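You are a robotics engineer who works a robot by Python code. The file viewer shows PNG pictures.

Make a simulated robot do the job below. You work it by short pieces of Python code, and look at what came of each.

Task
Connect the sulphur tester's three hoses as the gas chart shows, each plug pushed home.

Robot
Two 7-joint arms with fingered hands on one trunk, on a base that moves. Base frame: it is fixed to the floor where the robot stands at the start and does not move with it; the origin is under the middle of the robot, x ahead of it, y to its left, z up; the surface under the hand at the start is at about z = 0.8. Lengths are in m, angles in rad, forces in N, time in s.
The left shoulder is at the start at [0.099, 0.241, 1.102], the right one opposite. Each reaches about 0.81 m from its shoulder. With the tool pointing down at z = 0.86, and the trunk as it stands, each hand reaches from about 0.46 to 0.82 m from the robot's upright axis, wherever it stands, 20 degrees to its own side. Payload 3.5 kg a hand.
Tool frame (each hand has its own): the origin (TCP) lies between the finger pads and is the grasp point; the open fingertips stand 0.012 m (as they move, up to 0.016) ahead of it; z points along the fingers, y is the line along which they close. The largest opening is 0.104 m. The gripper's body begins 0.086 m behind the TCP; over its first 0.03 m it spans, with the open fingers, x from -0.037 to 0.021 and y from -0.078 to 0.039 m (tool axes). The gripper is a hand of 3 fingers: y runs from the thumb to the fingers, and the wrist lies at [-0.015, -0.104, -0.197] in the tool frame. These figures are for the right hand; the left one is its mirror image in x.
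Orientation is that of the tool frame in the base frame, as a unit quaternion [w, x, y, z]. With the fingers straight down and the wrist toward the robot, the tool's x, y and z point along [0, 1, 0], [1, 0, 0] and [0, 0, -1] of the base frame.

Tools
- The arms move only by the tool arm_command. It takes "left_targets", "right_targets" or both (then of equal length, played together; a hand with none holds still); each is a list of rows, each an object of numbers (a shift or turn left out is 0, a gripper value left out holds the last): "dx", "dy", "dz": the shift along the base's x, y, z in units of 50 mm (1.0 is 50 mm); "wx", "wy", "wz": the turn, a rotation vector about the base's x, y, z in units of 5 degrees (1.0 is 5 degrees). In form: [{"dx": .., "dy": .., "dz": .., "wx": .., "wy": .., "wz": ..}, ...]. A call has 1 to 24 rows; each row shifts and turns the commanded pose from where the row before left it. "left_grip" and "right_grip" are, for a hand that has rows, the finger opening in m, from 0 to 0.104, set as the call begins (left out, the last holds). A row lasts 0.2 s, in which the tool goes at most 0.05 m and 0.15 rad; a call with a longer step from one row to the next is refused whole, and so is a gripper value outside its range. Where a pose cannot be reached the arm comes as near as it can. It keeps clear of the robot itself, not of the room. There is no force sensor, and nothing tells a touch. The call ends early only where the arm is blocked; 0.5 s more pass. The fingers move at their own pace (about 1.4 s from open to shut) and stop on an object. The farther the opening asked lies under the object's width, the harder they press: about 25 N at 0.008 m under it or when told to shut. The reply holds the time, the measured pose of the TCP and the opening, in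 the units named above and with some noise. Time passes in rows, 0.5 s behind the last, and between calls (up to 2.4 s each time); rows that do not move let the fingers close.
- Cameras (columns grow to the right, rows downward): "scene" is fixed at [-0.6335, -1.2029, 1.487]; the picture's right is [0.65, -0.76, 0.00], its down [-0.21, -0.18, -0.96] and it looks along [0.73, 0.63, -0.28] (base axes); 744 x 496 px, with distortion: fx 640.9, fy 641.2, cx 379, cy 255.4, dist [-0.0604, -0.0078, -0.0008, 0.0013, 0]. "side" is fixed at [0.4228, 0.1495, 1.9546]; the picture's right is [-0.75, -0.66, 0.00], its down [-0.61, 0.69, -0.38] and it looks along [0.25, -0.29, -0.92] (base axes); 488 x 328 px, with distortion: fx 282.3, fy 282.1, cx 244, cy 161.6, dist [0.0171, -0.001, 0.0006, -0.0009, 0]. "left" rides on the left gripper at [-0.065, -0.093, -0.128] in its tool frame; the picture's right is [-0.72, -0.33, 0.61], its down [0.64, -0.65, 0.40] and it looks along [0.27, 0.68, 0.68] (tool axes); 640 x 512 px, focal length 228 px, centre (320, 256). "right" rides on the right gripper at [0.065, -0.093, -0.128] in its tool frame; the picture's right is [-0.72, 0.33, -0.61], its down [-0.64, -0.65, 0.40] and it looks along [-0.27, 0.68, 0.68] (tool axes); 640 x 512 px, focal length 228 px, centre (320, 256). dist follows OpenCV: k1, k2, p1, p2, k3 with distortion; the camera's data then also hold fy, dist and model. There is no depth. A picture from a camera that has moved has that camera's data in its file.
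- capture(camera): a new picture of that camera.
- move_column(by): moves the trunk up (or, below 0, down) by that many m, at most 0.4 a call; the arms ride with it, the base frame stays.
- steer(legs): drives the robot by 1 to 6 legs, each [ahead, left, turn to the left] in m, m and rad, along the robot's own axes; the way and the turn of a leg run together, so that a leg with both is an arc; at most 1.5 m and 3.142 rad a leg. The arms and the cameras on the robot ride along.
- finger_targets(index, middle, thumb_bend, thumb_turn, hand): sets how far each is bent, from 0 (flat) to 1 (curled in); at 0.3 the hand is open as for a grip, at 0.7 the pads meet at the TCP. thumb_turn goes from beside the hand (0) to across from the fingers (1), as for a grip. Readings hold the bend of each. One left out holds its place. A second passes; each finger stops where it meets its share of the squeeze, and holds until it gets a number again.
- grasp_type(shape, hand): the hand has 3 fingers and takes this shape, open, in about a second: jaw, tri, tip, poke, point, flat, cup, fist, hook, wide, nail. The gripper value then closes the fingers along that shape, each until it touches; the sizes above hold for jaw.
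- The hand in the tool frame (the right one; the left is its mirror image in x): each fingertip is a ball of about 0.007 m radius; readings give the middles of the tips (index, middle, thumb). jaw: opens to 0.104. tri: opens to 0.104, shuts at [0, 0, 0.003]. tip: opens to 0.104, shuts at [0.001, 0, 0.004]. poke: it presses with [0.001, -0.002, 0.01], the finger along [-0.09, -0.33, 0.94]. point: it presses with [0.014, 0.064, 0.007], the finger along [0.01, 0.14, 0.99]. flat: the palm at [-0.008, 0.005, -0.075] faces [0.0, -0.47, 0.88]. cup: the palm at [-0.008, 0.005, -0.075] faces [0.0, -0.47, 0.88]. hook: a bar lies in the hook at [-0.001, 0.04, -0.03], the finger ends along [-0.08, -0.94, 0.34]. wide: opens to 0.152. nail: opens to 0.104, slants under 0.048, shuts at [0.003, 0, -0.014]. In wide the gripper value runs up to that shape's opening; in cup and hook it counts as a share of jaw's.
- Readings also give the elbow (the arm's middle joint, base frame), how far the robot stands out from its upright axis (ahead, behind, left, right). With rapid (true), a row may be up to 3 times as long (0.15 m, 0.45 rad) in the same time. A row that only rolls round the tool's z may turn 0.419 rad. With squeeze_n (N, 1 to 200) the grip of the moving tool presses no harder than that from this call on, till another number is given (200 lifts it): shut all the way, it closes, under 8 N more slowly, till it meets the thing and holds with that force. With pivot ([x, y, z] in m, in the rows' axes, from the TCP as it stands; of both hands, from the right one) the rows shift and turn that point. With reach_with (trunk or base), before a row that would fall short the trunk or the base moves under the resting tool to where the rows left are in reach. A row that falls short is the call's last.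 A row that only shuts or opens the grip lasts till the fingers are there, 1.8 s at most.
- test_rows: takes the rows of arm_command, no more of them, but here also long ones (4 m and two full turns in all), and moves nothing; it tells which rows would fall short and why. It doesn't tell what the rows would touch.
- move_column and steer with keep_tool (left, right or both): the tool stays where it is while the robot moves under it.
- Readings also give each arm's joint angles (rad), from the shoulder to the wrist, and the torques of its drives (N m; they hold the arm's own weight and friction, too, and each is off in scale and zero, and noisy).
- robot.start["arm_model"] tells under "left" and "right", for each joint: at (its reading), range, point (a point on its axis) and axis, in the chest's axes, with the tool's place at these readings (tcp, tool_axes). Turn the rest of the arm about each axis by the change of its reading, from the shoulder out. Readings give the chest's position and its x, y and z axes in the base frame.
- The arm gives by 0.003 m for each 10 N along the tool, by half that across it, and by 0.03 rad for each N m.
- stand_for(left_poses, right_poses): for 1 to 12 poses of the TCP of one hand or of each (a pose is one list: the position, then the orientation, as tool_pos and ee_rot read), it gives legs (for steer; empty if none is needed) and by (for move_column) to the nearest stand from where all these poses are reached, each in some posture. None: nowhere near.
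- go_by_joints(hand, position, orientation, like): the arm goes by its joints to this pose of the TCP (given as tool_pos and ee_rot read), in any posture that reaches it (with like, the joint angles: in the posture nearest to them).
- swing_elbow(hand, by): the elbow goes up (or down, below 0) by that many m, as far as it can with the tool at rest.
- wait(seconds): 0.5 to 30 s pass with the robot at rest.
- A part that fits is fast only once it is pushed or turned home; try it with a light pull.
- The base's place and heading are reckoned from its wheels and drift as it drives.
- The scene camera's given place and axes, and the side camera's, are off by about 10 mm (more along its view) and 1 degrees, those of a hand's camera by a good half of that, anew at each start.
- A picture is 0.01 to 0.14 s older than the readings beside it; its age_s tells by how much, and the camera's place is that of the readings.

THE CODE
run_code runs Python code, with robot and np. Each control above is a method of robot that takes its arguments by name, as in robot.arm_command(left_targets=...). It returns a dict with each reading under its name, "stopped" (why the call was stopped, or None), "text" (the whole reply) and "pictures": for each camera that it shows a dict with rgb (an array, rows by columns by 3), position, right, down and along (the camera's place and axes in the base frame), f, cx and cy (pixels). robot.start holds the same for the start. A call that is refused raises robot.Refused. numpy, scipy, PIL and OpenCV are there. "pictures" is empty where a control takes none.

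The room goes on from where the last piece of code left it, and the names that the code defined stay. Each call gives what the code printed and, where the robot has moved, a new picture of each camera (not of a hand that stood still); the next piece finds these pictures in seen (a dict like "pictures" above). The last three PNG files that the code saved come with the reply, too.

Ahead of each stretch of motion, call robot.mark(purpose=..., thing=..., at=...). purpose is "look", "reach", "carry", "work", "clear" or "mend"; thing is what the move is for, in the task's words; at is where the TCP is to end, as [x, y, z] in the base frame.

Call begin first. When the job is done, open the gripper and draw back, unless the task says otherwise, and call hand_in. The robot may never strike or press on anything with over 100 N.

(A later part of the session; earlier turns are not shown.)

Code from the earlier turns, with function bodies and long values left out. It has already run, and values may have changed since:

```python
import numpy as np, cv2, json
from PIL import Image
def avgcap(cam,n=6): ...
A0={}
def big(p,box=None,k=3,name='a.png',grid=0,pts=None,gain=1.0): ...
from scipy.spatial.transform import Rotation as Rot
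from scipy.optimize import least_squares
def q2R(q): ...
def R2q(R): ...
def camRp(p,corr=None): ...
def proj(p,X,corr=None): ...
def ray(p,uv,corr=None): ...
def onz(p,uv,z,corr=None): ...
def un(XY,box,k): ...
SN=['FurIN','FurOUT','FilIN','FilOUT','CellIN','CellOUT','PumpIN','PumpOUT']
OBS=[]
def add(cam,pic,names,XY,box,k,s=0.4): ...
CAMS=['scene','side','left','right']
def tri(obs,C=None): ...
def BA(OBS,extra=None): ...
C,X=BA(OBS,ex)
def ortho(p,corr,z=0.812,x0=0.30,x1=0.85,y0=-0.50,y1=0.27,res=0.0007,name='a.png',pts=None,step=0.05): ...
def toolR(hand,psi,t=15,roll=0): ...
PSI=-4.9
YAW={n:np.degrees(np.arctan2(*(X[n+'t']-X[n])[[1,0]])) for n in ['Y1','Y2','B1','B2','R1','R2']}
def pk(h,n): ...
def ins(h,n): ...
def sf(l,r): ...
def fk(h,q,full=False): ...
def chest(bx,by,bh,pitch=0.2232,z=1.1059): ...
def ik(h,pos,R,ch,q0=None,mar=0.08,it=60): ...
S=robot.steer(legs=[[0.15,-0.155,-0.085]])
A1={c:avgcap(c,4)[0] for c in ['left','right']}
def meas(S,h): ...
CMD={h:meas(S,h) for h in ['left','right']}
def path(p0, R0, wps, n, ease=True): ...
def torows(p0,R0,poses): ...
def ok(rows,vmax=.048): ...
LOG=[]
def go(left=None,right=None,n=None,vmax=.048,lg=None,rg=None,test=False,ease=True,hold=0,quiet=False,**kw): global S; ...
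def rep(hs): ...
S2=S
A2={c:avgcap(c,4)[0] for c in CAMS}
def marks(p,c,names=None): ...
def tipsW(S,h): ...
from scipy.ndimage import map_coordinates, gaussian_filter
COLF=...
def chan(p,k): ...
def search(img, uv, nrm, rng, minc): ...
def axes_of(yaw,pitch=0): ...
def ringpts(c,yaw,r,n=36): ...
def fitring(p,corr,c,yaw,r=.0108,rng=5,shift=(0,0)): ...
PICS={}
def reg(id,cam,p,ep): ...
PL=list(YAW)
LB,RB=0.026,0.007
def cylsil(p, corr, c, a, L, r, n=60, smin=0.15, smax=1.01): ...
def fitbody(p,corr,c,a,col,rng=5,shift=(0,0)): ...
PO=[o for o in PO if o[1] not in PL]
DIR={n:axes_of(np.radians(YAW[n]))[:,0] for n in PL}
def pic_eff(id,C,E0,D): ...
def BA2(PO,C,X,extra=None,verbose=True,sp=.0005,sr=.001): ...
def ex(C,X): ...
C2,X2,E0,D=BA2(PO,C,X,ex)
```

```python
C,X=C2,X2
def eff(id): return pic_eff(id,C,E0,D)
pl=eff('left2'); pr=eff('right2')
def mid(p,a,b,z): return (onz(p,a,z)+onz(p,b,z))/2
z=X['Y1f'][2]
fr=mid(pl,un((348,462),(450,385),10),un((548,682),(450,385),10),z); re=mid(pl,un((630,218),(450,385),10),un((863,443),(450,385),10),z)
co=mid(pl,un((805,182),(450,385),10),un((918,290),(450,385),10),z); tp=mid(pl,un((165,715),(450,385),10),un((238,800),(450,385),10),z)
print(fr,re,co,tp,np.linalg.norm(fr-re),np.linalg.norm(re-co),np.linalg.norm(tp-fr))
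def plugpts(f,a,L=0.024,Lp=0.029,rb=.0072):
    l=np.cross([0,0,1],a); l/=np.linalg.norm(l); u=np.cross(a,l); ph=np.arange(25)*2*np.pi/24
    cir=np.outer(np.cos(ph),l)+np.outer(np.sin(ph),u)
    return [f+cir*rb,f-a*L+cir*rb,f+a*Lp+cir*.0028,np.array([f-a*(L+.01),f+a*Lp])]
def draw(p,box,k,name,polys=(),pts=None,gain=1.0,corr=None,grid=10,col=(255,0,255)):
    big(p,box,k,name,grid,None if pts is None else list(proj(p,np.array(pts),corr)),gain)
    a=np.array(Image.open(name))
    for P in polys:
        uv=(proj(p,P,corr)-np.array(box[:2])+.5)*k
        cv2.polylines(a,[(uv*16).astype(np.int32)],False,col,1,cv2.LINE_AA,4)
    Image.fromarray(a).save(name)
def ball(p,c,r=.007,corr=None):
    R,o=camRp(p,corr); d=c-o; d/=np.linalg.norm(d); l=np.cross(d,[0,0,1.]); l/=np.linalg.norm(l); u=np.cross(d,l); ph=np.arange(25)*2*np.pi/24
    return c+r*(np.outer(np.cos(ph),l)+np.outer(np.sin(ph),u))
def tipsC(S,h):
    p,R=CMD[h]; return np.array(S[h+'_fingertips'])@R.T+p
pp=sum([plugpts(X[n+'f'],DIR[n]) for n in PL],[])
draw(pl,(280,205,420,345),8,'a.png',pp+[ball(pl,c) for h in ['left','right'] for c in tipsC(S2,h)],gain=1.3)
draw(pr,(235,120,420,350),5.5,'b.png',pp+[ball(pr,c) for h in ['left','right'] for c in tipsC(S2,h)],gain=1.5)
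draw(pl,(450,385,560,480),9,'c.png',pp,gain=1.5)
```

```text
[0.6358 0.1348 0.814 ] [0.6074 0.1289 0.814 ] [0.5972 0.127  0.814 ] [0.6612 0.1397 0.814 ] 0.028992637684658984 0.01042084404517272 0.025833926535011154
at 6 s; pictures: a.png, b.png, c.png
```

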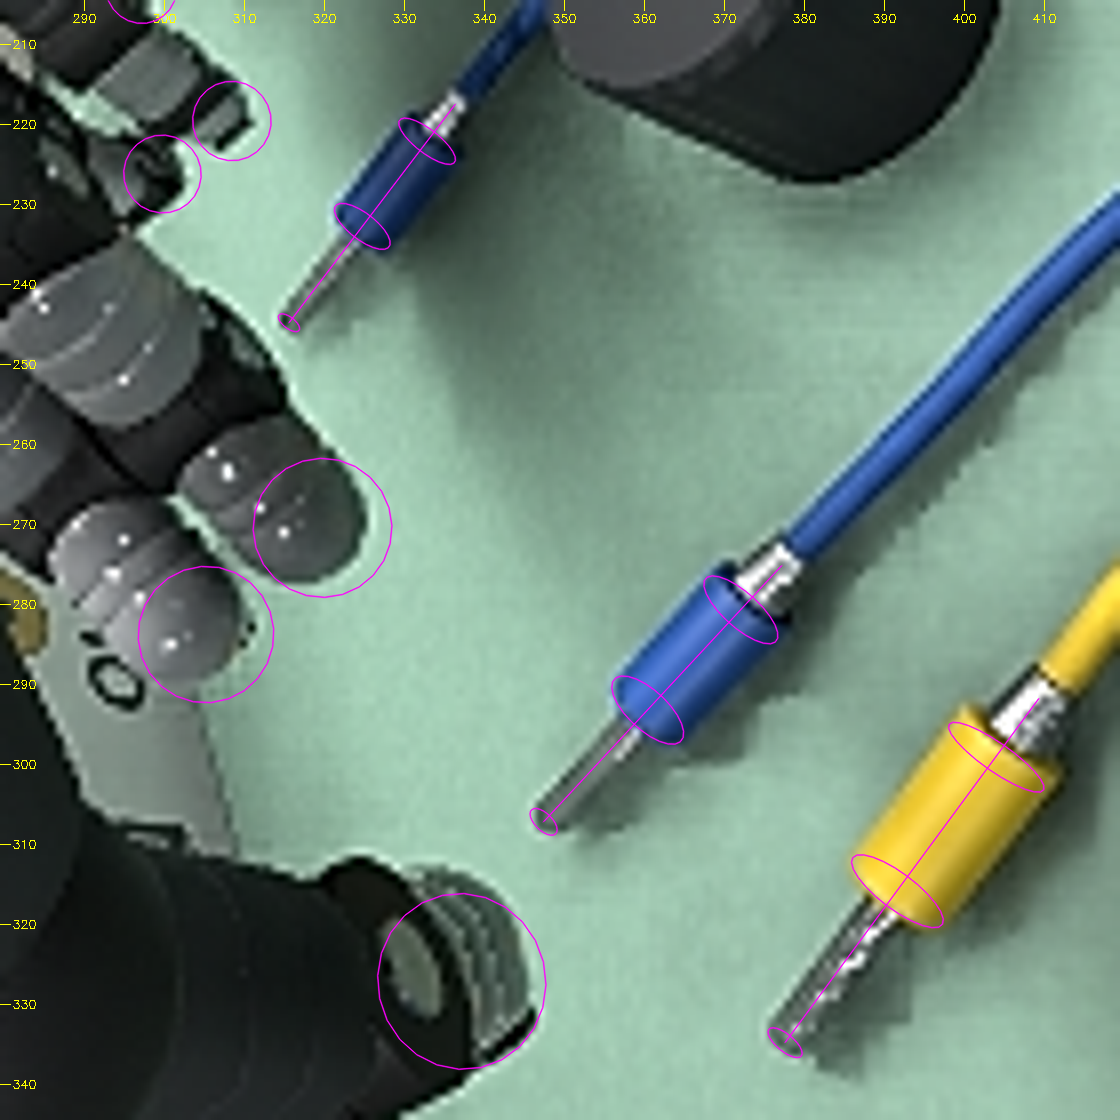

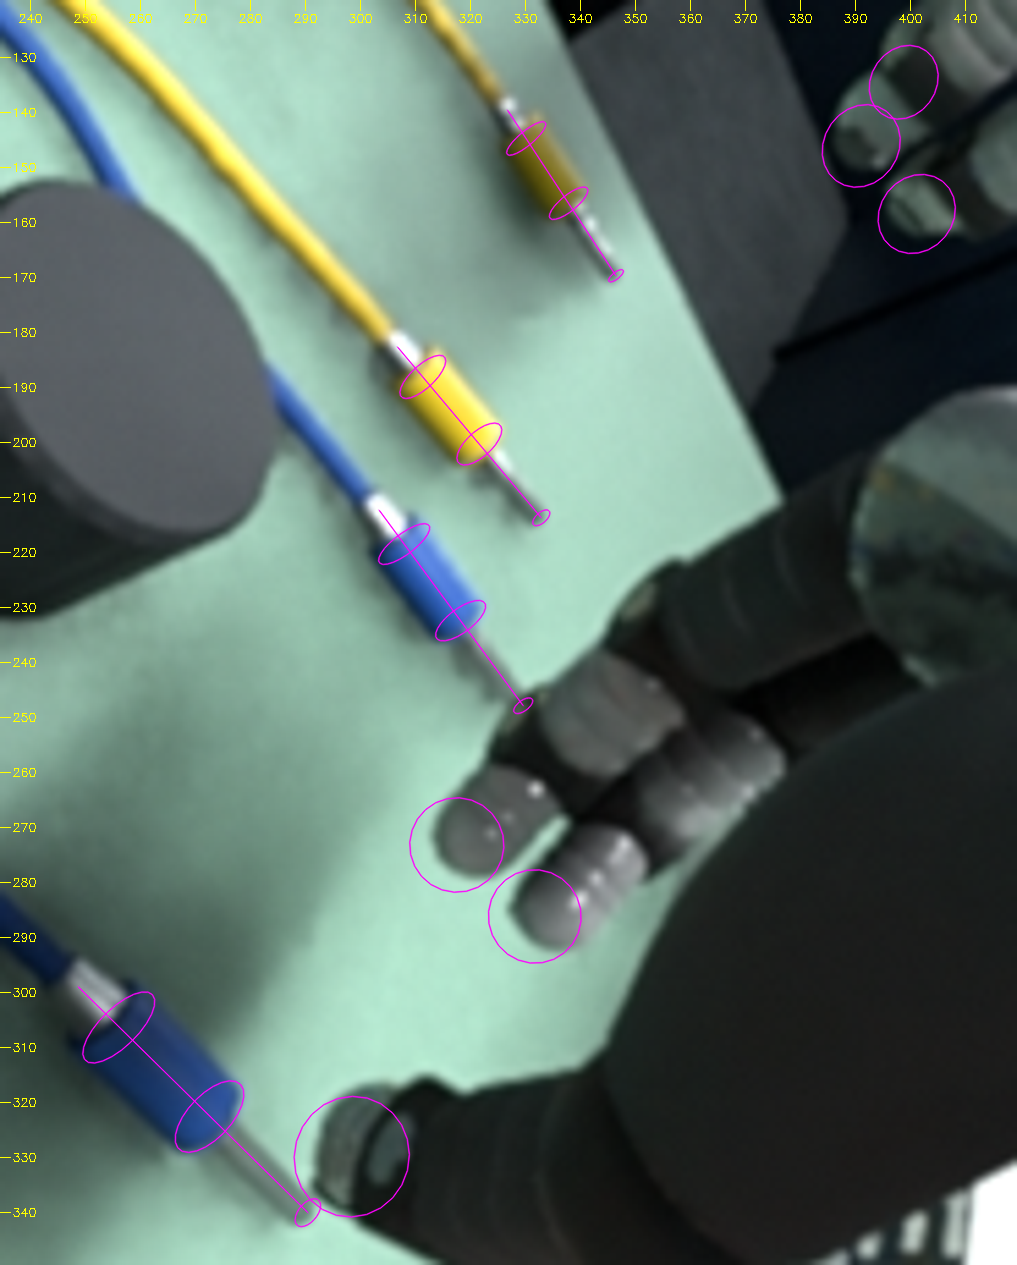

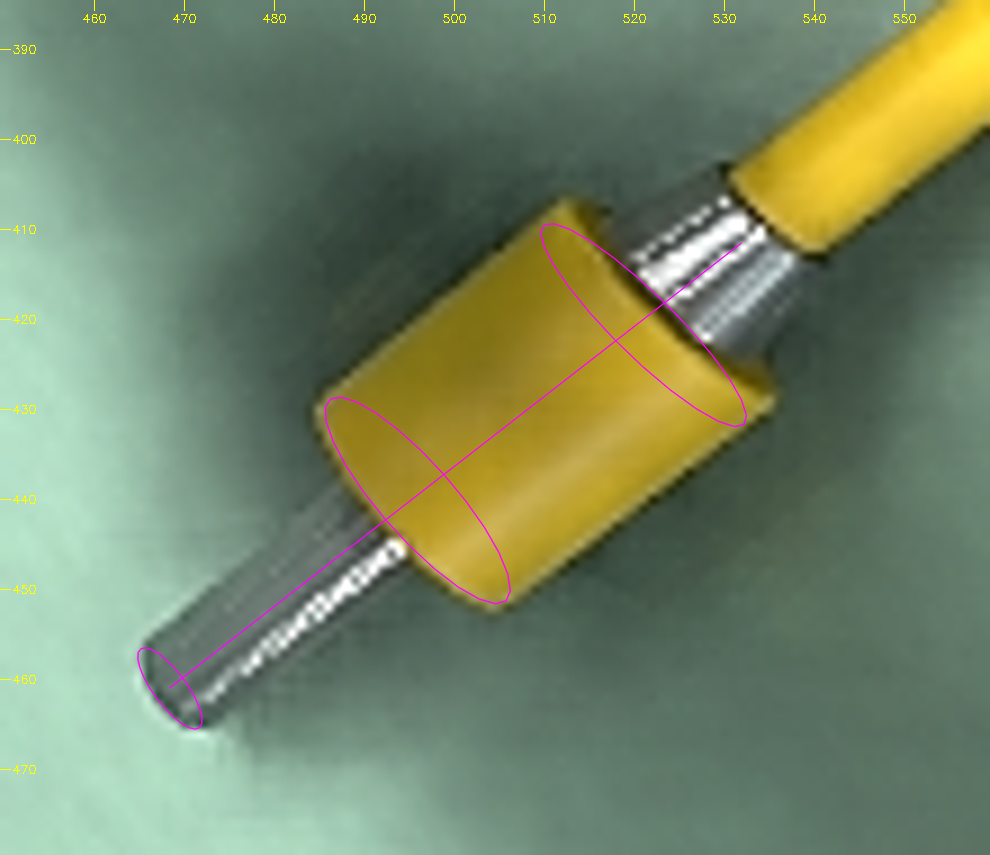

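```python
LB,RB,LP,RP=0.028,0.0071,0.028,0.003
def plugpts(f,a,L=0.028,Lp=0.028,rb=.0071):
    l=np.cross([0,0,1],a); l/=np.linalg.norm(l); u=np.cross(a,l); ph=np.arange(25)*2*np.pi/24
    cir=np.outer(np.cos(ph),l)+np.outer(np.sin(ph),u)
    return [f+cir*rb,f-a*L+cir*rb,f+a*Lp+cir*.003,np.array([f-a*(L+.01),f+a*Lp])]
d=X['FurIN']-X['PumpOUT']; PSI=np.degrees(np.arctan2(d[1],d[0]))-90; NRM=axes_of(np.radians(PSI))[:,0]; print('PSI',PSI)
def fit3d(pics,f,yaw,pitch,col,fix=None,rngs=(4,2.5,1.5,1.5),smax=1.01,smin=0.12,pri=None,masks=None):
    # full 5-dof outline fit of the body in several pictures (already corrected)
    x=np.r_[f,yaw,pitch]; x0=x.copy()
    for rg in rngs:
        Ax=axes_of(x[3],x[4]); L=[]
        for k,p in enumerate(pics):
            P,N,Q=cylsil(p,None,x[:3],Ax[:,0],LB,RB,smin=smin,smax=smax); off,g=search(chan(p,col),P,N,rg,10)
            if masks and masks[k] is not None: g&=masks[k]((Q-x[:3])@Ax,P)
            L.append((p,(P+N*off[:,None])[g],N[g],((Q-x[:3])@Ax)[g]))
        def fn(v):
            A=axes_of(v[3],v[4]); r=[(((proj(p,Q@A.T+v[:3])-E)*N).sum(1)+v[5+k])/.4 for k,(p,E,N,Q) in enumerate(L) if len(E)>1]
            r.append(v[5:]/.3); r.append((v[:5]-x0)/np.array(pri or [.01,.01,.01,.2,.2]))
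            return np.concatenate(r)
        s=least_squares(fn,np.r_[x,np.zeros(len(pics))],x_scale=np.r_[[.001]*3,.02,.02,[1]*len(pics)],loss='soft_l1',f_scale=1); x=s.x[:5]
    return x,np.sqrt(np.diag(np.linalg.inv(s.jac.T@s.jac)))[:5],[len(l[1]) for l in L]
for n in PL:
    ids={'Y1':['left2','right2'],'Y2':['left2','right2','left1'],'B1':['left2','right2','left1'],'B2':['left2','right2','left1','right1'],'R1':['left2','right0'],'R2':['left2','right0']}[n]
    x,sd,k=fit3d([eff(i) for i in ids],X[n+'f'],np.radians(YAW[n]),0,n[0]); print(n,x[:3],np.degrees(x[3:]),sd,k,YAW[n])
def grasp_pose(h,f,yaw,t=10,z=0.817,back=0.0222):
    a=axes_of(np.radians(yaw))[:,0]; p=f-a*back; p[2]=z; return p,toolR(h,yaw,t)
YAW['B2']=-2.0
gp=grasp_pose('right',X['B2f'],YAW['B2'])
robot.mark(purpose='reach',thing='blue hose plug',at=[float(v) for v in gp[0]])
go([(np.array([0.635,-0.02,0.905]),toolR('left',22,10))],[(gp[0]+[0,0,.025],gp[1]),gp],n=7)
S3=S; A3={c:avgcap(c,4)[0] for c in ['left','right']}
for c in A3: reg(c+'3',c,A3[c],1)
pl,pr=eff('left3'),eff('right3'); pp=plugpts(X['B2f'],axes_of(np.radians(YAW['B2']))[:,0])
u=proj(pl,X['B2f']).astype(int)
draw(pl,(u[0]-45,u[1]-50,u[0]+45,u[1]+35),10,'a.png',pp+[ball(pl,c) for c in tipsC(S,'right')],gain=1.5)
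draw(pr,(260,240,380,360),8,'b.png',pp+[ball(pr,c) for c in tipsC(S,'right')],gain=1.8)
```

```text
PSI -5.130387089970753
Y1 [0.6341 0.1343 0.8139] [11.2013 -0.2142] [0.0001 0.0001 0.0002 0.0049 0.0176] [42, 44] 10.934830143393233
Y2 [0.6536 0.0154 0.814 ] [11.9199 -0.0059] [0.0001 0.0001 0.0002 0.0096 0.0134] [45, 44, 44] 12.54004006562557
B1 [ 0.6751 -0.0341  0.814 ] [ 2.3003 -0.2747] [0.0002 0.0002 0.0002 0.0109 0.0134] [44, 44, 44] 1.9376038063281342
B2 [ 0.6799 -0.1697  0.8137] [-1.4127  0.5005] [0.0001 0.0001 0.0002 0.0092 0.0161] [44, 43, 44, 44] -1.329144174533978
R1 [ 0.4649 -0.2825  0.8134] [-98.7589  -2.8339] [0.0002 0.0004 0.0004 0.0142 0.0583] [37, 44] -97.8375435538869
R2 [ 0.3783 -0.2742  0.814 ] [-89.6307  -0.8095] [0.0001 0.0002 0.0003 0.0109 0.0211] [38, 44] -89.31603326890014
left pos [ 0.6338 -0.0201  0.9056] err mm [-1.2 -0.1  0.6] deg [0.28 0.   0.01] w 0.0337 
  tips [[-0.006, 0.0243, 0.0037], [0.0111, 0.024, 0.0039], [0.0002, -0.0245, 0.0037]] 
  q [1.506, 1.1, -1.244, 2.211, 1.354, -1.058, -0.038] tq [9.48, 2.72, 7.35, 0.03, 0.05, 0.52, -0.03]
right pos [ 0.6585 -0.1695  0.8169] err mm [ 1.2 -0.5 -0.1] deg [ 0.14 -0.33  0.29] w 0.0333 
  tips [[0.0058, 0.0247, 0.0044], [-0.0105, 0.0236, 0.0035], [0.0005, -0.0252, 0.0031]] 
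  q [1.447, 0.36, -1.407, 1.607, 1.391, -0.963, -0.52] tq [11.64, 0.15, 6.01, 2.42, 0.06, 0.52, -0.03]
t 7.5 chest [0.2238, -0.1661, 1.1071]
at 8 s; pictures: scene, right, left, side, a.png, b.png
```

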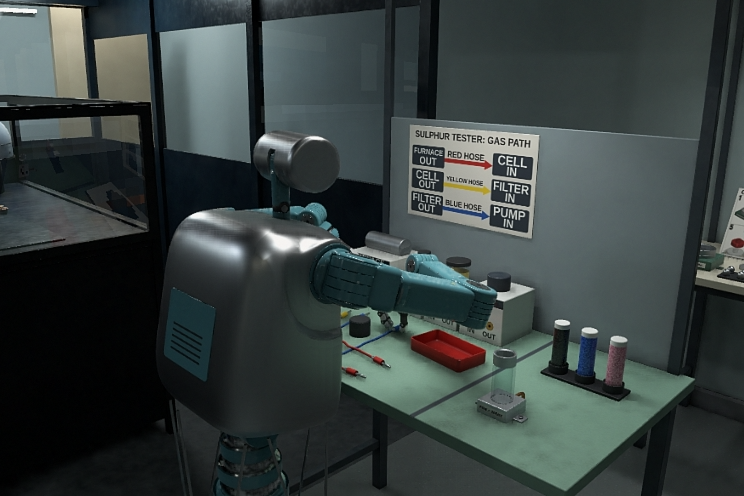

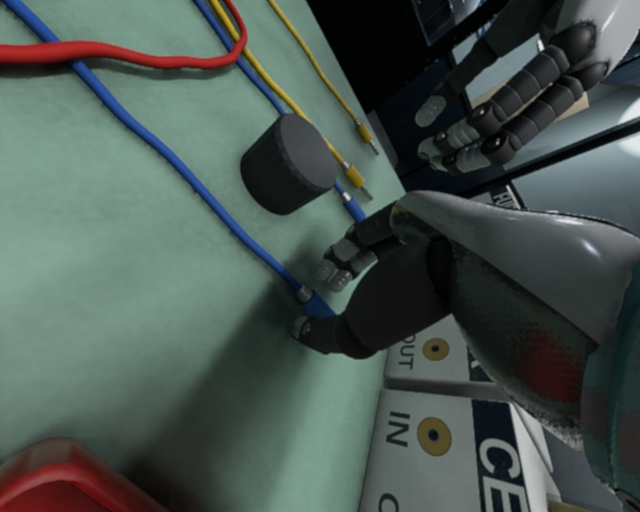

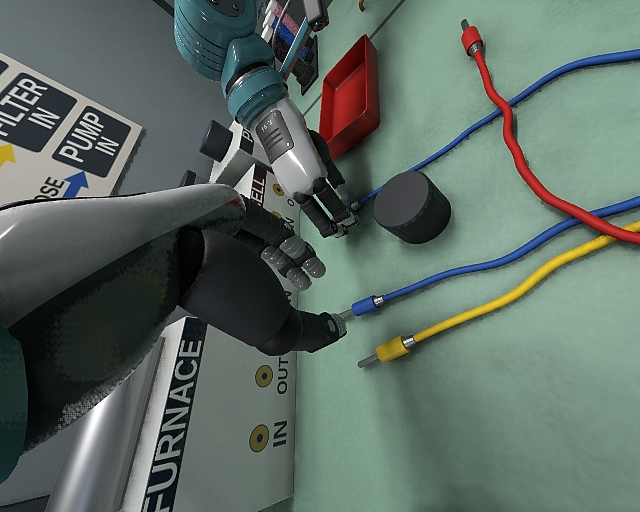

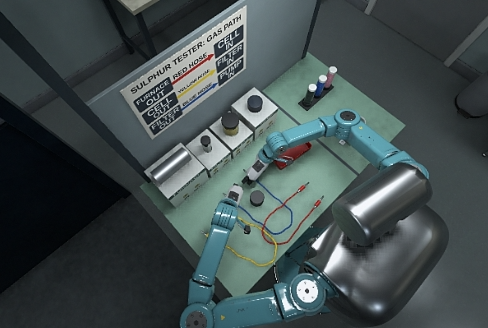

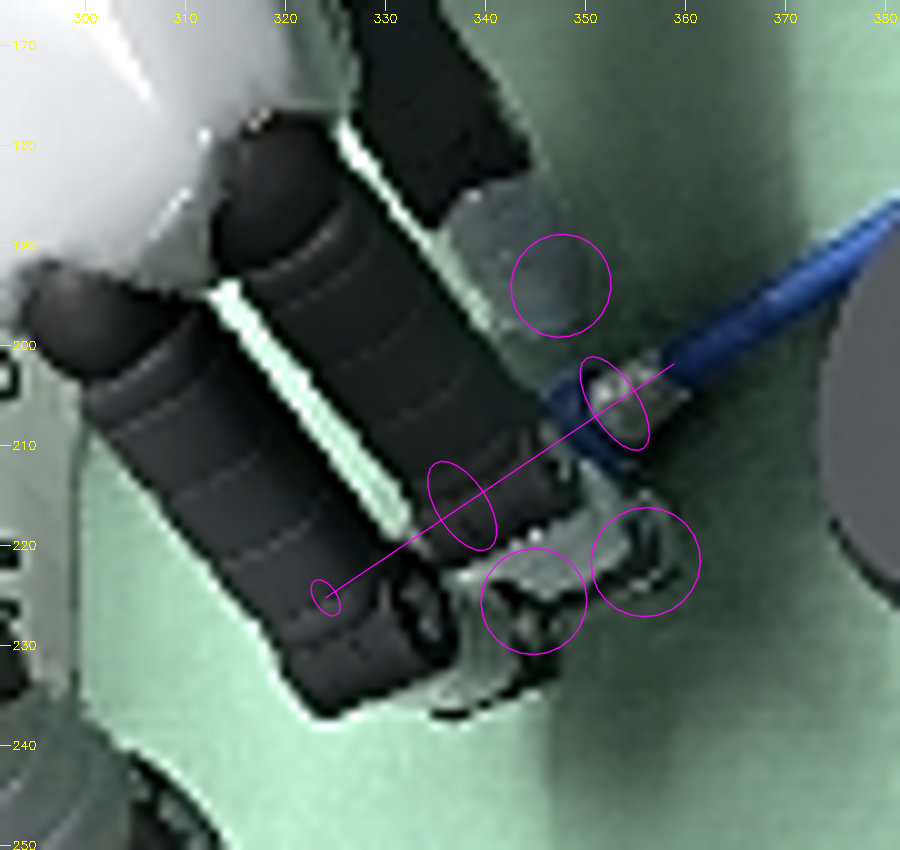

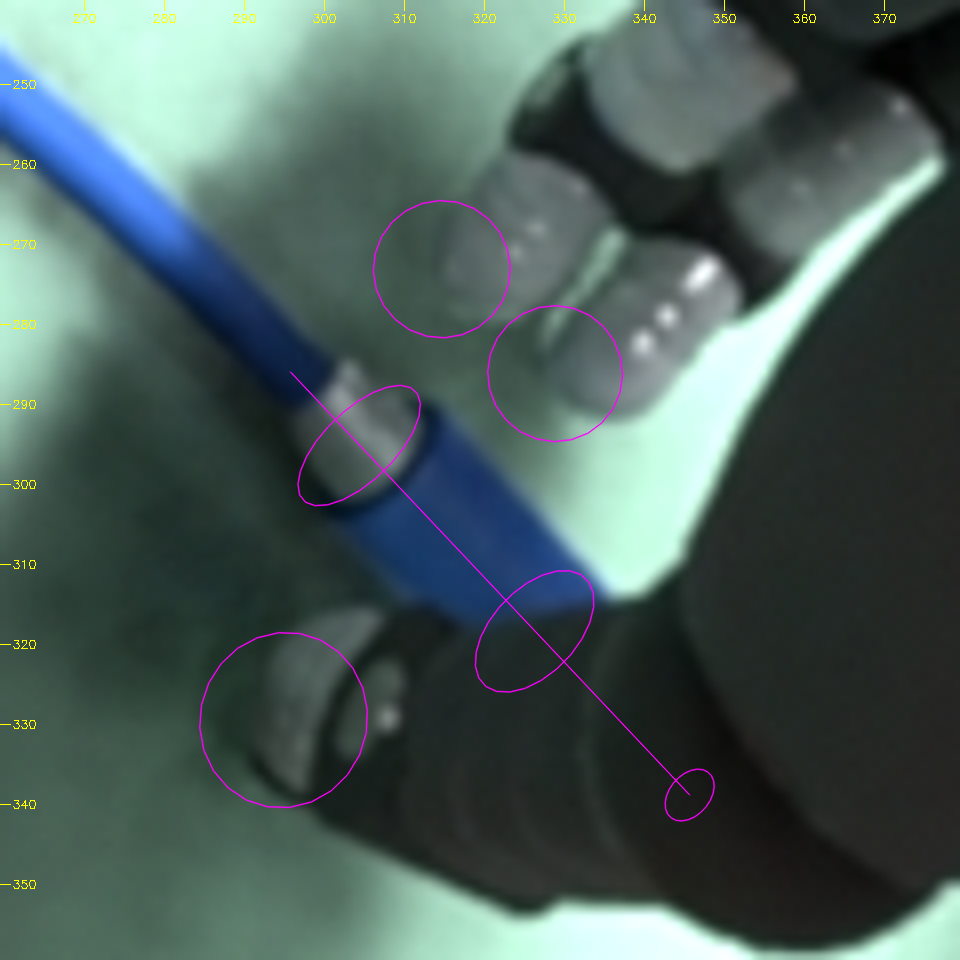

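```python
def autoobs(id,socks,plugs,rng=5,show=True):
    p=eff(id); out=[]
    for n in socks:
        r=fitring(p,None,X[n],np.radians(PSI),r=.011,rng=rng)
        if r:
            if show: print(' ',id,n,r[0].round(1),'%.2f %.2f'%r[1:3],r[4].round(1))
            out.append((id,n,r[0],.12 if (r[1]>.9 and r[2]<.3) else .5))
    for n in plugs:
        r=fitbody(p,None,X[n+'f'],DIR[n],n[0],rng=rng)
        if r:
            if show: print(' ',id,n,r[0].round(1),'%.2f %.2f'%r[1:3],r[3].round(2))
            out.append((id,n+'f',r[0],.25 if r[1]>.9 else .6))
    return out
YAW.update(Y1=11.2,Y2=12.0,B1=2.2,B2=-1.4,R1=-98.3,R2=-89.5); DIR={n:axes_of(np.radians(YAW[n]))[:,0] for n in PL}
o3=autoobs('left3',['FurIN','FurOUT','CellOUT'],['Y2','B1','R1'])+autoobs('right3',['FilOUT','CellIN'],['Y1','Y2'])
MT={'left':(np.array([-.0655,-.0933,-.1283]),Rot.from_rotvec([-0.680,-0.8365,-2.344]).as_matrix()),'right':(np.array([.0655,-.0933,-.1283]),Rot.from_rotvec([-0.680,0.8365,2.344]).as_matrix())}
def tool_from_given(p,h):
    Rc,c=camRp(p); R=Rc@MT[h][1].T; return c-R@MT[h][0],R
def cmp(a,b): return ((a[0]-b[0])*1000).round(1),np.degrees(Rot.from_matrix(a[1]@b[1].T).as_rotvec()).round(2)
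for i,A in [(0,A2),(1,A3)]:
    for h in ['left','right']: print(i,h,cmp(tool_from_given(A[h],h),LOG[i][0][h]),cmp(meas(LOG[i][1],h),LOG[i][0][h]),A[h]['age_s'])
for h in ['left','right']: print(cmp(tool_from_given(S['pictures'][h],h),CMD[h]),cmp(tool_from_given(seen[h],h),CMD[h]))
Ct,Xt,E0t,Dt=BA2(PO+o3,C,X,ex,sp=.001,sr=.003)
```

```text
left3 FurIN [259.  437.6] 1.00 0.07 [ 0.4 -1.2]
  left3 FurOUT [263.8 375.5] 1.00 0.04 [ 0.3 -0.6]
  left3 CellOUT [277.9 189.4] 1.00 0.14 [-0.   0.3]
  left3 Y2 [380.9 354.1] 1.00 0.06 [-0.39 -0.34  0.    0.03]
  left3 B1 [355.3 309.1] 1.00 0.12 [-0.03 -0.1   0.   -0.13]
  left3 R1 [468.3  33.9] 1.00 0.21 [-0.5   1.1   0.03 -0.26]
  right3 FilOUT [434.9 348.5] 1.00 0.05 [2.5 0.4]
  right3 CellIN [433.1 435.1] 1.00 0.12 [3.1 0.7]
  right3 Y1 [368.9 139.5] 1.00 0.17 [ 1.88  0.63  0.   -0.59]
  right3 Y2 [359.8 183.5] 1.00 0.16 [ 1.95  0.55  0.01 -0.45]
0 left (array([-1.3,  1. ,  0.9]), array([ 0.18, -0.02,  0.03])) (array([-0.5, -0.5,  0.4]), array([0.2 , 0.17, 0.05])) 0.033
0 right (array([ 0.5,  1.6, -1.6]), array([-0.09, -0.01, -0.09])) (array([ 0.5, -0.7, -0.6]), array([-0.16, -0.06, -0.08])) 0.038
1 left (array([-0.7,  0.2, -0.1]), array([ 0.16,  0.04, -0.04])) (array([-1.2, -0.1,  0.6]), array([0.28, 0.  , 0.01])) 0.042
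1 right (array([ 2.1,  2. , -0.1]), array([ 0.07, -0.15,  0.25])) (array([ 1.2, -0.5, -0.1]), array([ 0.14, -0.33,  0.29])) 0.047
Traceback (most recent call last):
  File "code17", line 23, in <module>
    for h in ['left','right']: print(cmp(tool_from_given(S['pictures'][h],h),CMD[h]),cmp(tool_from_given(seen[h],h),CMD[h]))
                                                         ~~~~~~~~~~~~~^^^
KeyError: 'left'
at 8 s; pictures: none, as the robot has not moved
```

```python
C,X,E0,D=BA2(PO+o3,C,X,ex,sp=.0008,sr=.0025); PO=PO+o3
def mv(h,d,n=None,**kw):
    return go(**{h:[(CMD[h][0]+np.array(d,float),CMD[h][1])]},n=n,**kw)
mv('right',[0,0,-.002],1)
p=avgcap('right',3)[0]; reg('right4','right',p,1); autoobs('right4',['FilOUT','CellIN'],['Y1','Y2'])
print(cmp(tool_from_given(p,'right'),CMD['right']))
```

```text
cost 35.738848092354125 201 E0 [-0.      0.0007 -0.0054]
scene [-0.0032  0.0212  0.0047  0.0179  0.0083 -0.0137] [0.0051 0.0043 0.0041 0.0019 0.003  0.002 ]
side [-0.0025  0.0017 -0.013  -0.0039  0.0011  0.0011] [0.0073 0.0069 0.0042 0.0057 0.006  0.0036]
left [-0.0003  0.0034  0.0026  0.0033 -0.0024  0.0023] [0.0017 0.0013 0.0021 0.0025 0.0021 0.0022]
right [ 0.002  -0.     -0.0025 -0.001  -0.0048 -0.018 ] [0.0018 0.0013 0.0019 0.0028 0.002  0.0025]
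left0 [ 0.   0.2 -0.  -0.5 -0.5  0.2]
left1 [-0.1  0.1 -0.3  1.1  1.2 -0.6]
left2 [ 0.4 -0.5 -0.5 -1.6  0.5 -1. ]
left3 [-0.7  0.3  0.8  0.4 -0.3  0.4]
right0 [-0.  -0.2  0.2 -0.3 -0.3 -0.5]
right1 [ 0.2  0.2  0.1  0.2 -1.2  0. ]
right2 [ 0.7  0.2  0.3 -1.6 -2.3 -0.4]
right3 [-0.5 -0.4 -0.5 -1.7  1.2  2. ]
B1f [ 0.6748 -0.0344  0.8147] [1.  0.9 2.6]
B2f [ 0.6795 -0.1699  0.8146] [1.  0.8 2.6]
CellIN [ 0.7739 -0.2085  0.8562] [1.  0.9 2.6]
CellOUT [ 0.7687 -0.2682  0.8562] [1.1 0.9 2.6]
FilIN [ 0.7854 -0.0791  0.8562] [1.1 1.  2.6]
FilOUT [ 0.78   -0.1388  0.8562] [1.  1.  2.6]
FurIN [0.7995 0.0801 0.8563] [1.3 1.2 2.6]
FurOUT [0.7942 0.0204 0.8563] [1.2 1.1 2.6]
PumpIN [ 0.7615 -0.3479  0.8562] [1.1 1.  2.6]
PumpOUT [ 0.7563 -0.4076  0.8562] [1.2 1.  2.6]
R1f [ 0.4651 -0.2817  0.8149] [0.9 1.  2.6]
R2f [ 0.3786 -0.2741  0.8149] [1.  1.1 2.6]
Y1f [0.6338 0.1338 0.8146] [1.3 1.1 2.6]
Y2f [0.6533 0.0149 0.8145] [1.  0.9 2.6]
cellTFL [ 0.7765 -0.1788  0.9047] [2.1 1.4 3.1]
cellTFR [ 0.7684 -0.2982  0.9042] [3.1 2.4 4. ]
chartBL [0.962  0.0293 1.0687] [3.7 1.9 3.3]
furTFR [ 0.7863 -0.0393  0.9565] [2.3 1.4 3.1]
puck [ 0.5779 -0.1077  0.8496] [1.5 1.1 3.1]
pumpTFL [ 0.7658 -0.3096  0.9334] [1.9 1.4 2.9]
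pumpTFR [ 0.7534 -0.4454  0.9329] [2.4 1.7 3.1]
right pos [ 0.6582 -0.1691  0.8134] err mm [ 0.9 -0.1 -1.6] deg [ 0.14 -0.33  0.29] w 0.0333 
  tips [[0.0058, 0.0247, 0.0044], [-0.0105, 0.0236, 0.0035], [0.0005, -0.0252, 0.0031]] 
  q [1.443, 0.36, -1.408, 1.606, 1.388, -0.962, -0.522] tq [11.24, -0.49, 5.64, 2.11, 0.03, 0.66, -0.08]
t 8.0 chest [0.2237, -0.1661, 1.1071]
  right4 FilOUT [437.3 348.5] 1.00 0.05 [0.3 0.8]
  right4 CellIN [436.  435.6] 1.00 0.09 [0.2 1.7]
  right4 Y1 [369.9 138.6] 1.00 0.14 [ 0.15  0.01 -0.01 -0.54]
  right4 Y2 [361.3 182.7] 1.00 0.16 [ 0.06  0.06 -0.01 -0.45]
(array([ 0.7,  0.6, -0.6]), array([-0.01, -0.17,  0.25]))
at 8 s; pictures: scene, side
```

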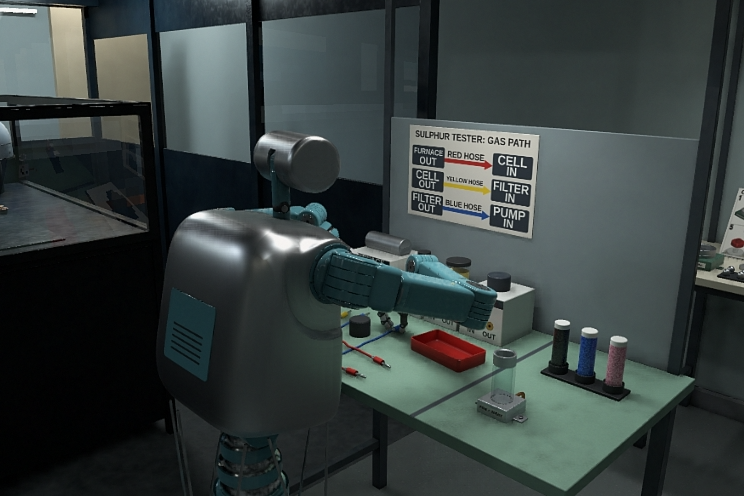

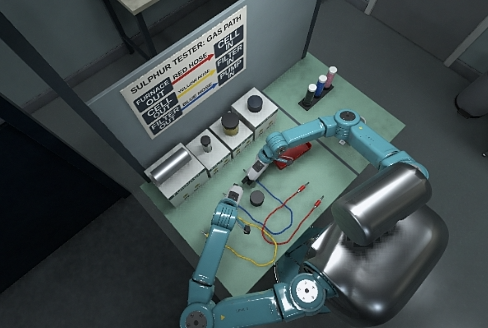

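```python
def pnp(id,obs,sp=.0009,sr=.001):
    def f(v):
        p=pic_eff(id,C,E0,{id:v}); return np.r_[np.concatenate([(proj(p,X[o[1]])-o[2])/o[3] for o in obs]),v/np.array([sp]*3+[sr]*3)]
    s=least_squares(f,np.zeros(6),x_scale=.001,loss='soft_l1',f_scale=2.5); D[id]=s.x
    print(' pnp',id,(s.x*1000).round(1),'rms',np.sqrt(np.mean(s.fun[:-6]**2)).round(2)); return eff(id)
o4=autoobs('right4',['FilOUT','CellIN'],['Y1','Y2'],show=False); pr=pnp('right4',o4)
reg('left4','left',avgcap('left',8)[0],1); o4l=autoobs('left4',['FurIN','FurOUT','CellOUT'],['Y2','B1','R1'],show=False); pl=pnp('left4',o4l)
pp=plugpts(X['B2f'],DIR['B2'])
draw(pl,(u[0]-35,u[1]-40,u[0]+35,u[1]+30),13,'a.png',pp+[ball(pl,c) for c in tipsC(S,'right')],gain=1.7)
draw(pr,(270,245,370,350),9,'b.png',pp+[ball(pr,c) for c in tipsC(S,'right')],gain=1.8)
sc=avgcap('scene',10)[0]; reg('scene4','scene',sc,1); ps=eff('scene4')
draw(ps,(365,295,425,345),16,'c.png',pp+[ball(ps,c) for c in tipsC(S,'right')],gain=1.8)
```

```text
pnp right4 [ 0.3  1.  -0.3 -0.5  0.   0.4] rms 0.38
 pnp left4 [-0.5  0.4  0.7 -0.  -0.   0.3] rms 0.25
at 8 s; pictures: a.png, b.png, c.png
```

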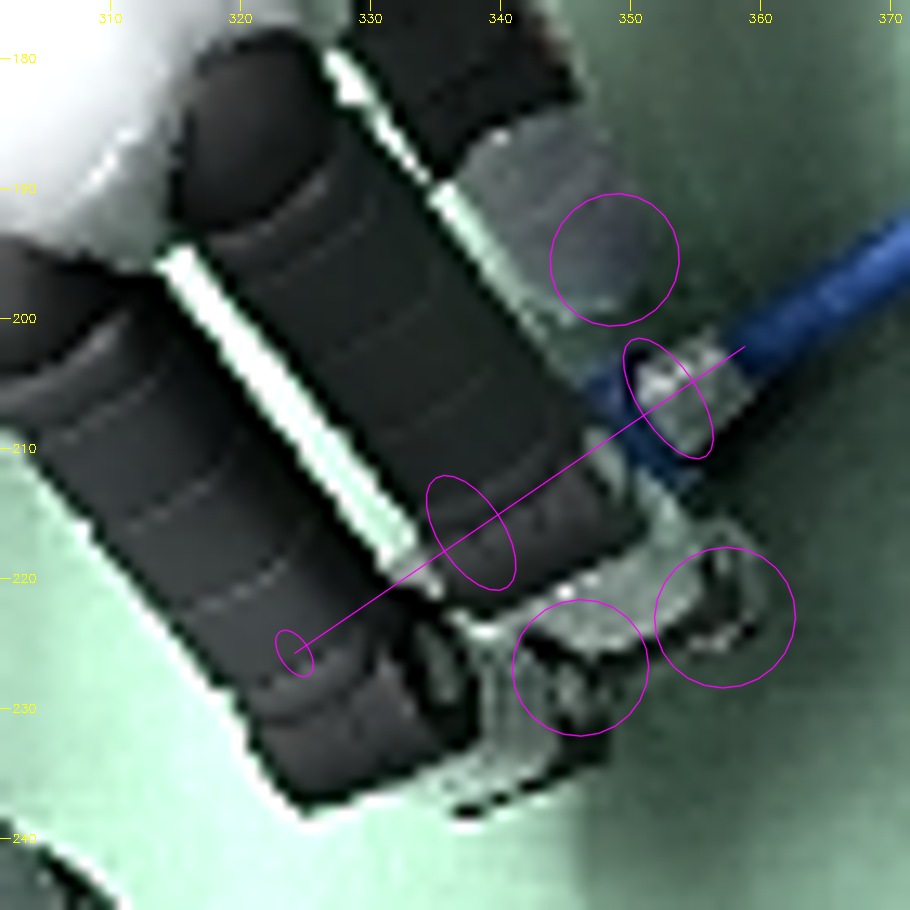

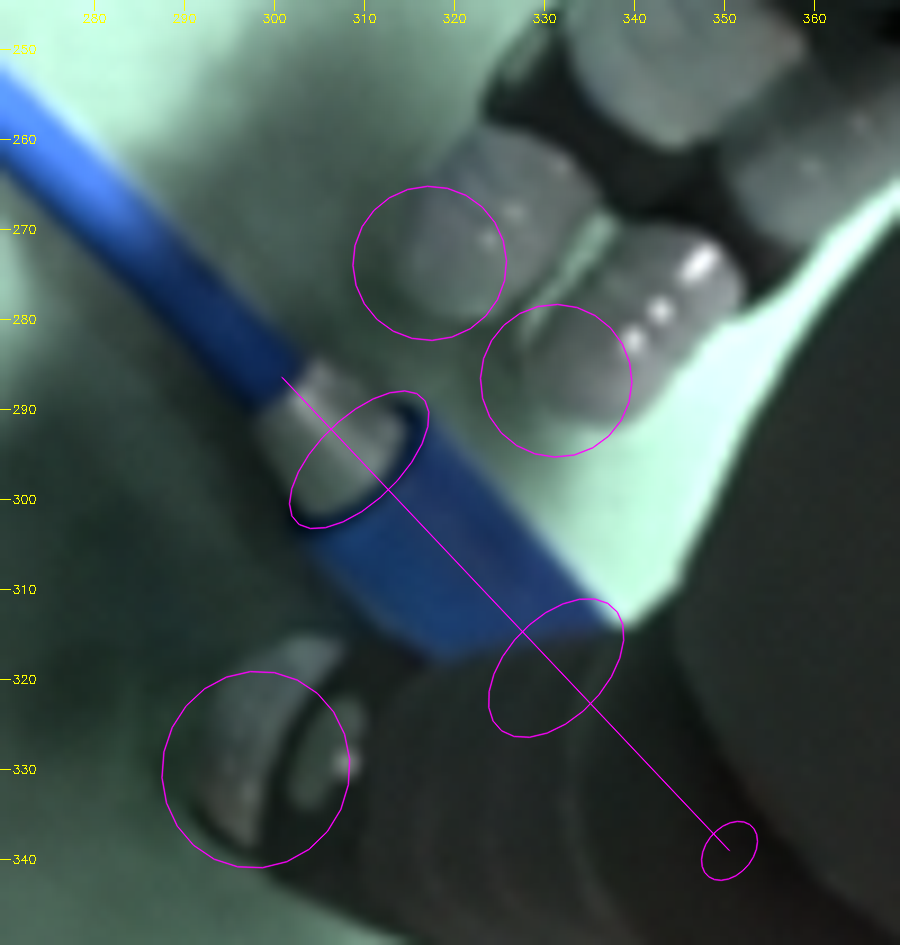

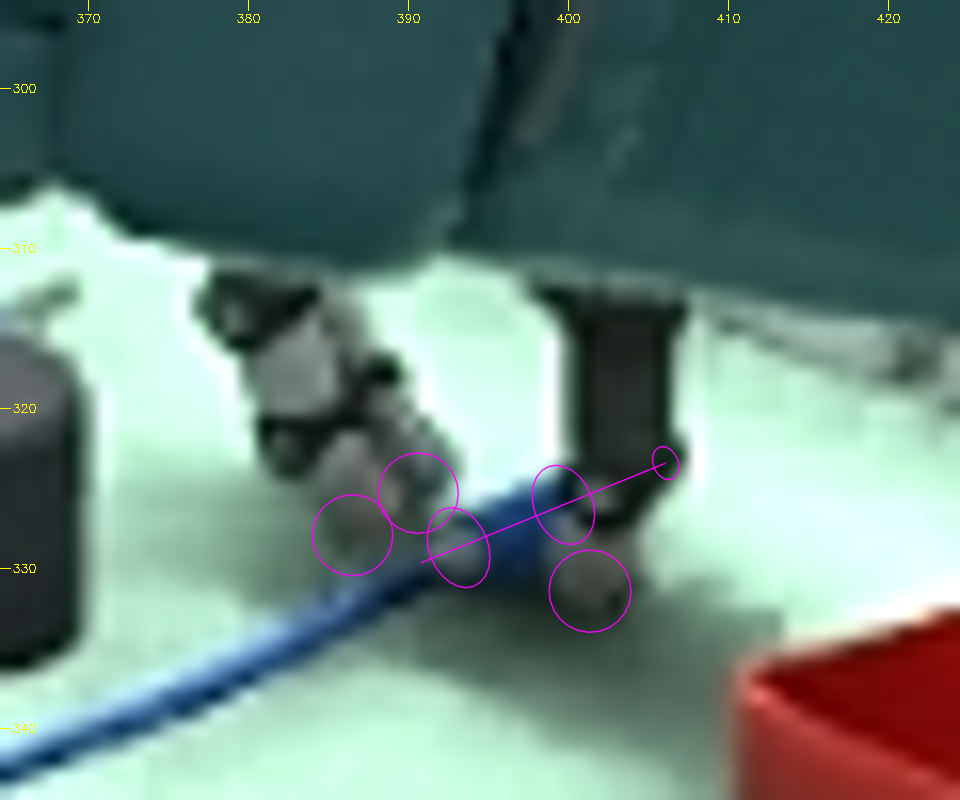

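```python
def grip(h,w,**kw):
    global S
    S=robot.arm_command(**{h+'_targets':[{'dx':0.0}],h+'_grip':w},**kw)
    if S['stopped']: print('STOPPED',S['stopped'])
    rep([h]); return S
grip('right',0.0)
reg('right5','right',avgcap('right',4)[0],1); pr=pnp('right5',autoobs('right5',['FilOUT','CellIN'],['Y1','Y2'],show=False))
reg('left5','left',avgcap('left',4)[0],1); pl=pnp('left5',autoobs('left5',['FurIN','FurOUT','CellOUT'],['Y2','B1','R1'],show=False))
draw(pl,(u[0]-35,u[1]-40,u[0]+35,u[1]+30),12,'a.png',pp,gain=1.7)
draw(pr,(270,245,370,355),9,'b.png',pp,gain=1.8)
```

```text
right pos [ 0.658  -0.1692  0.8155] err mm [ 0.7 -0.2  0.5] deg [ 0.14 -0.33  0.29] w 0.0086 
  tips [[0.0056, 0.0104, 0.0036], [-0.0111, 0.0104, 0.0044], [-0.0001, -0.0106, 0.0025]] 
  q [1.443, 0.36, -1.408, 1.606, 1.388, -0.962, -0.522] tq [11.32, 0.3, 5.3, 2.18, 0.1, 0.5, -0.07]
t 9.6 chest [0.2235, -0.1662, 1.1071]
 pnp right5 [-0.6  2.  -0.2 -0.9 -0.   1.4] rms 0.62
 pnp left5 [-0.5  0.5  1.  -0.1  0.7 -0.2] rms 0.51
at 10 s; pictures: scene, right, side, a.png, b.png
```

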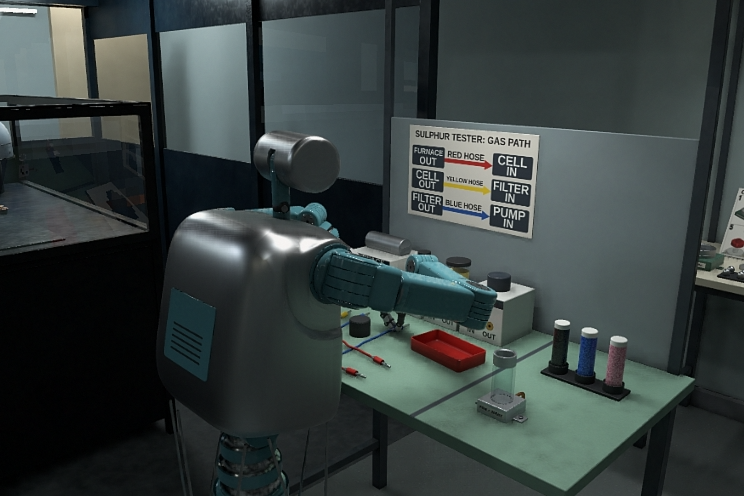

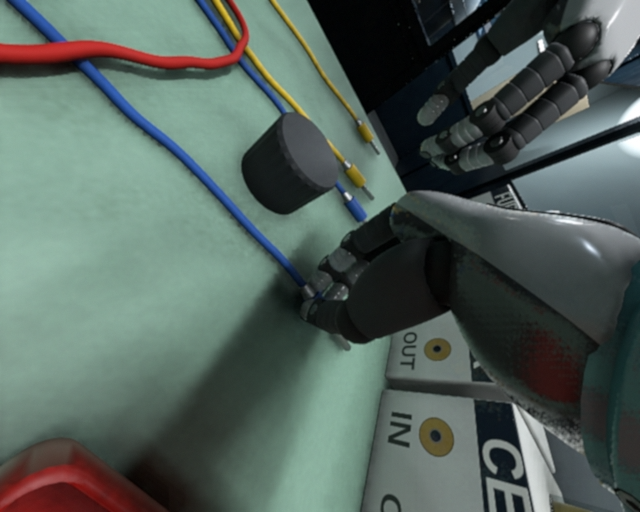

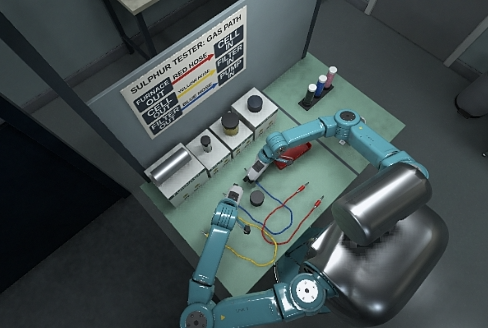

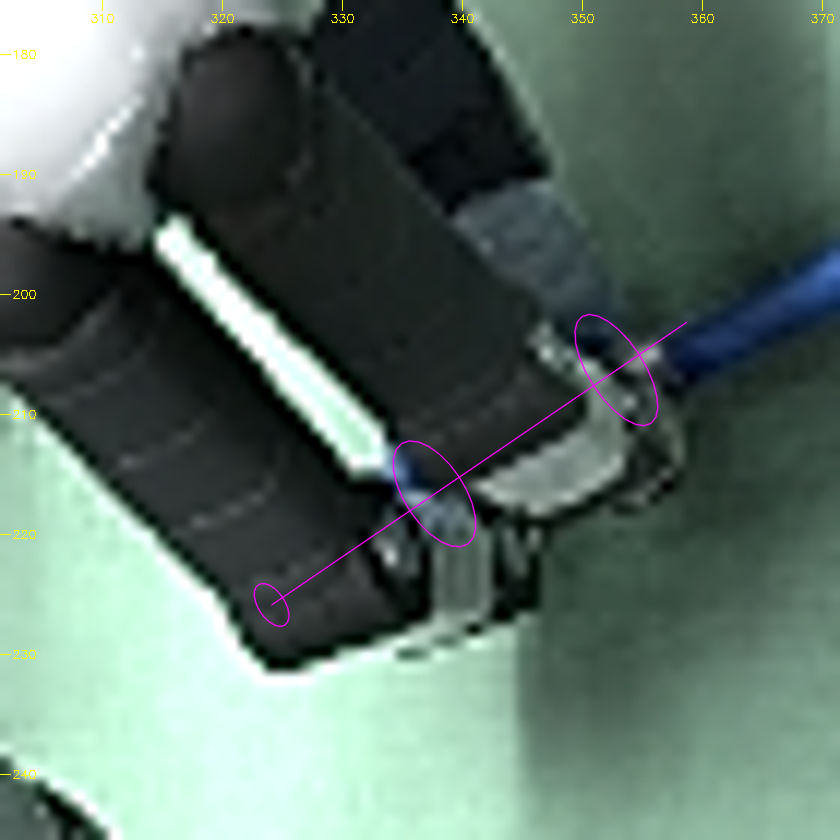

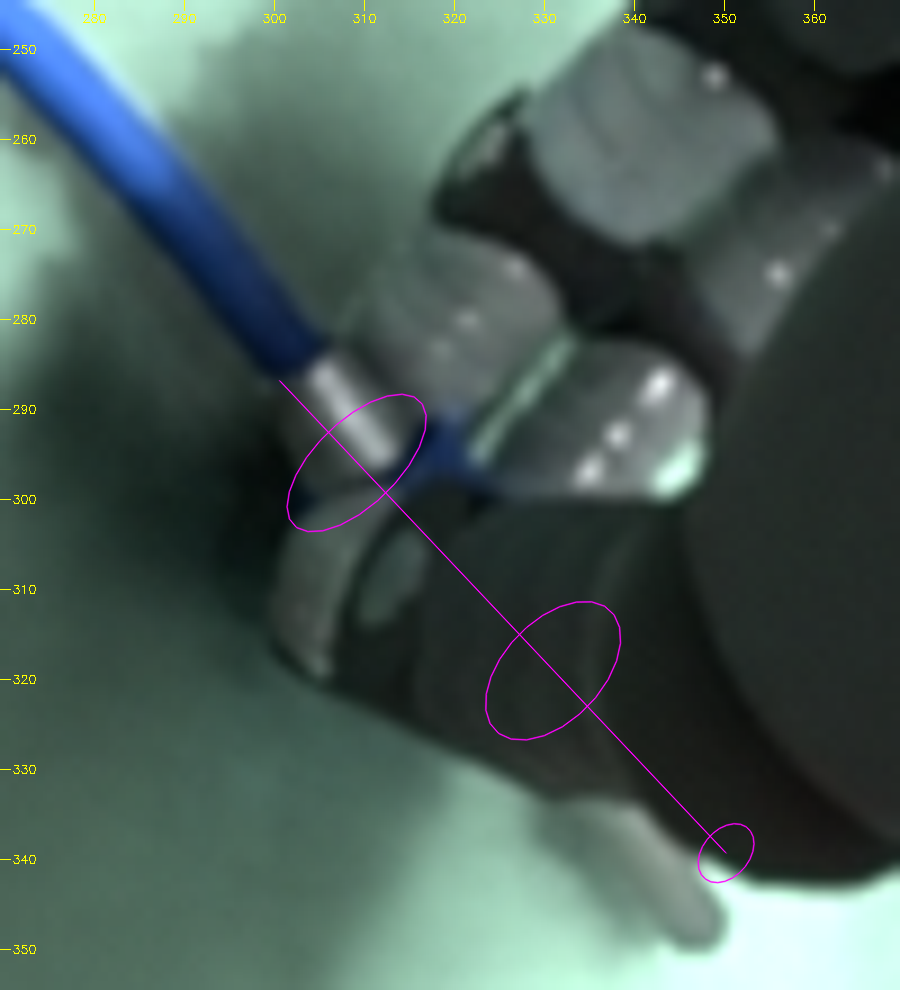

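```python
reg('scene5','scene',avgcap('scene',12)[0],1); ps=eff('scene5')
reg('side5','side',avgcap('side',12)[0],1); pd=eff('side5')
draw(ps,(375,305,425,345),20,'a.png',[],gain=1.6)
v=proj(pd,X['B2f']).astype(int)
draw(pd,(v[0]-20,v[1]-20,v[0]+25,v[1]+20),20,'b.png',pp,gain=1.4)
draw(pr,(285,270,365,360),11,'c.png',[],gain=2.3)
print(S['right_bend'])
c,d=ray(pr,(346.3,346)); 
for z in [.8146,.812,.810,.816,.818]: print(z,c+d*(z-c[2])/d[2], onz(pr,(303.5,284.5),z))
print(X['B2f']+DIR['B2']*LP,X['B2f']-DIR['B2']*.038)
```

```text
[0.68, 0.68, 0.66, 1.0]
0.8146 [ 0.705  -0.1779  0.8146] [ 0.6429 -0.1656  0.8146]
0.812 [ 0.708  -0.1762  0.812 ] [ 0.6446 -0.1635  0.812 ]
0.81 [ 0.7104 -0.1748  0.81  ] [ 0.6458 -0.1619  0.81  ]
0.816 [ 0.7034 -0.1789  0.816 ] [ 0.642  -0.1667  0.816 ]
0.818 [ 0.7011 -0.1803  0.818 ] [ 0.6407 -0.1683  0.818 ]
[ 0.7075 -0.1705  0.8146] [ 0.6415 -0.1689  0.8146]
at 10 s; pictures: a.png, b.png, c.png
```

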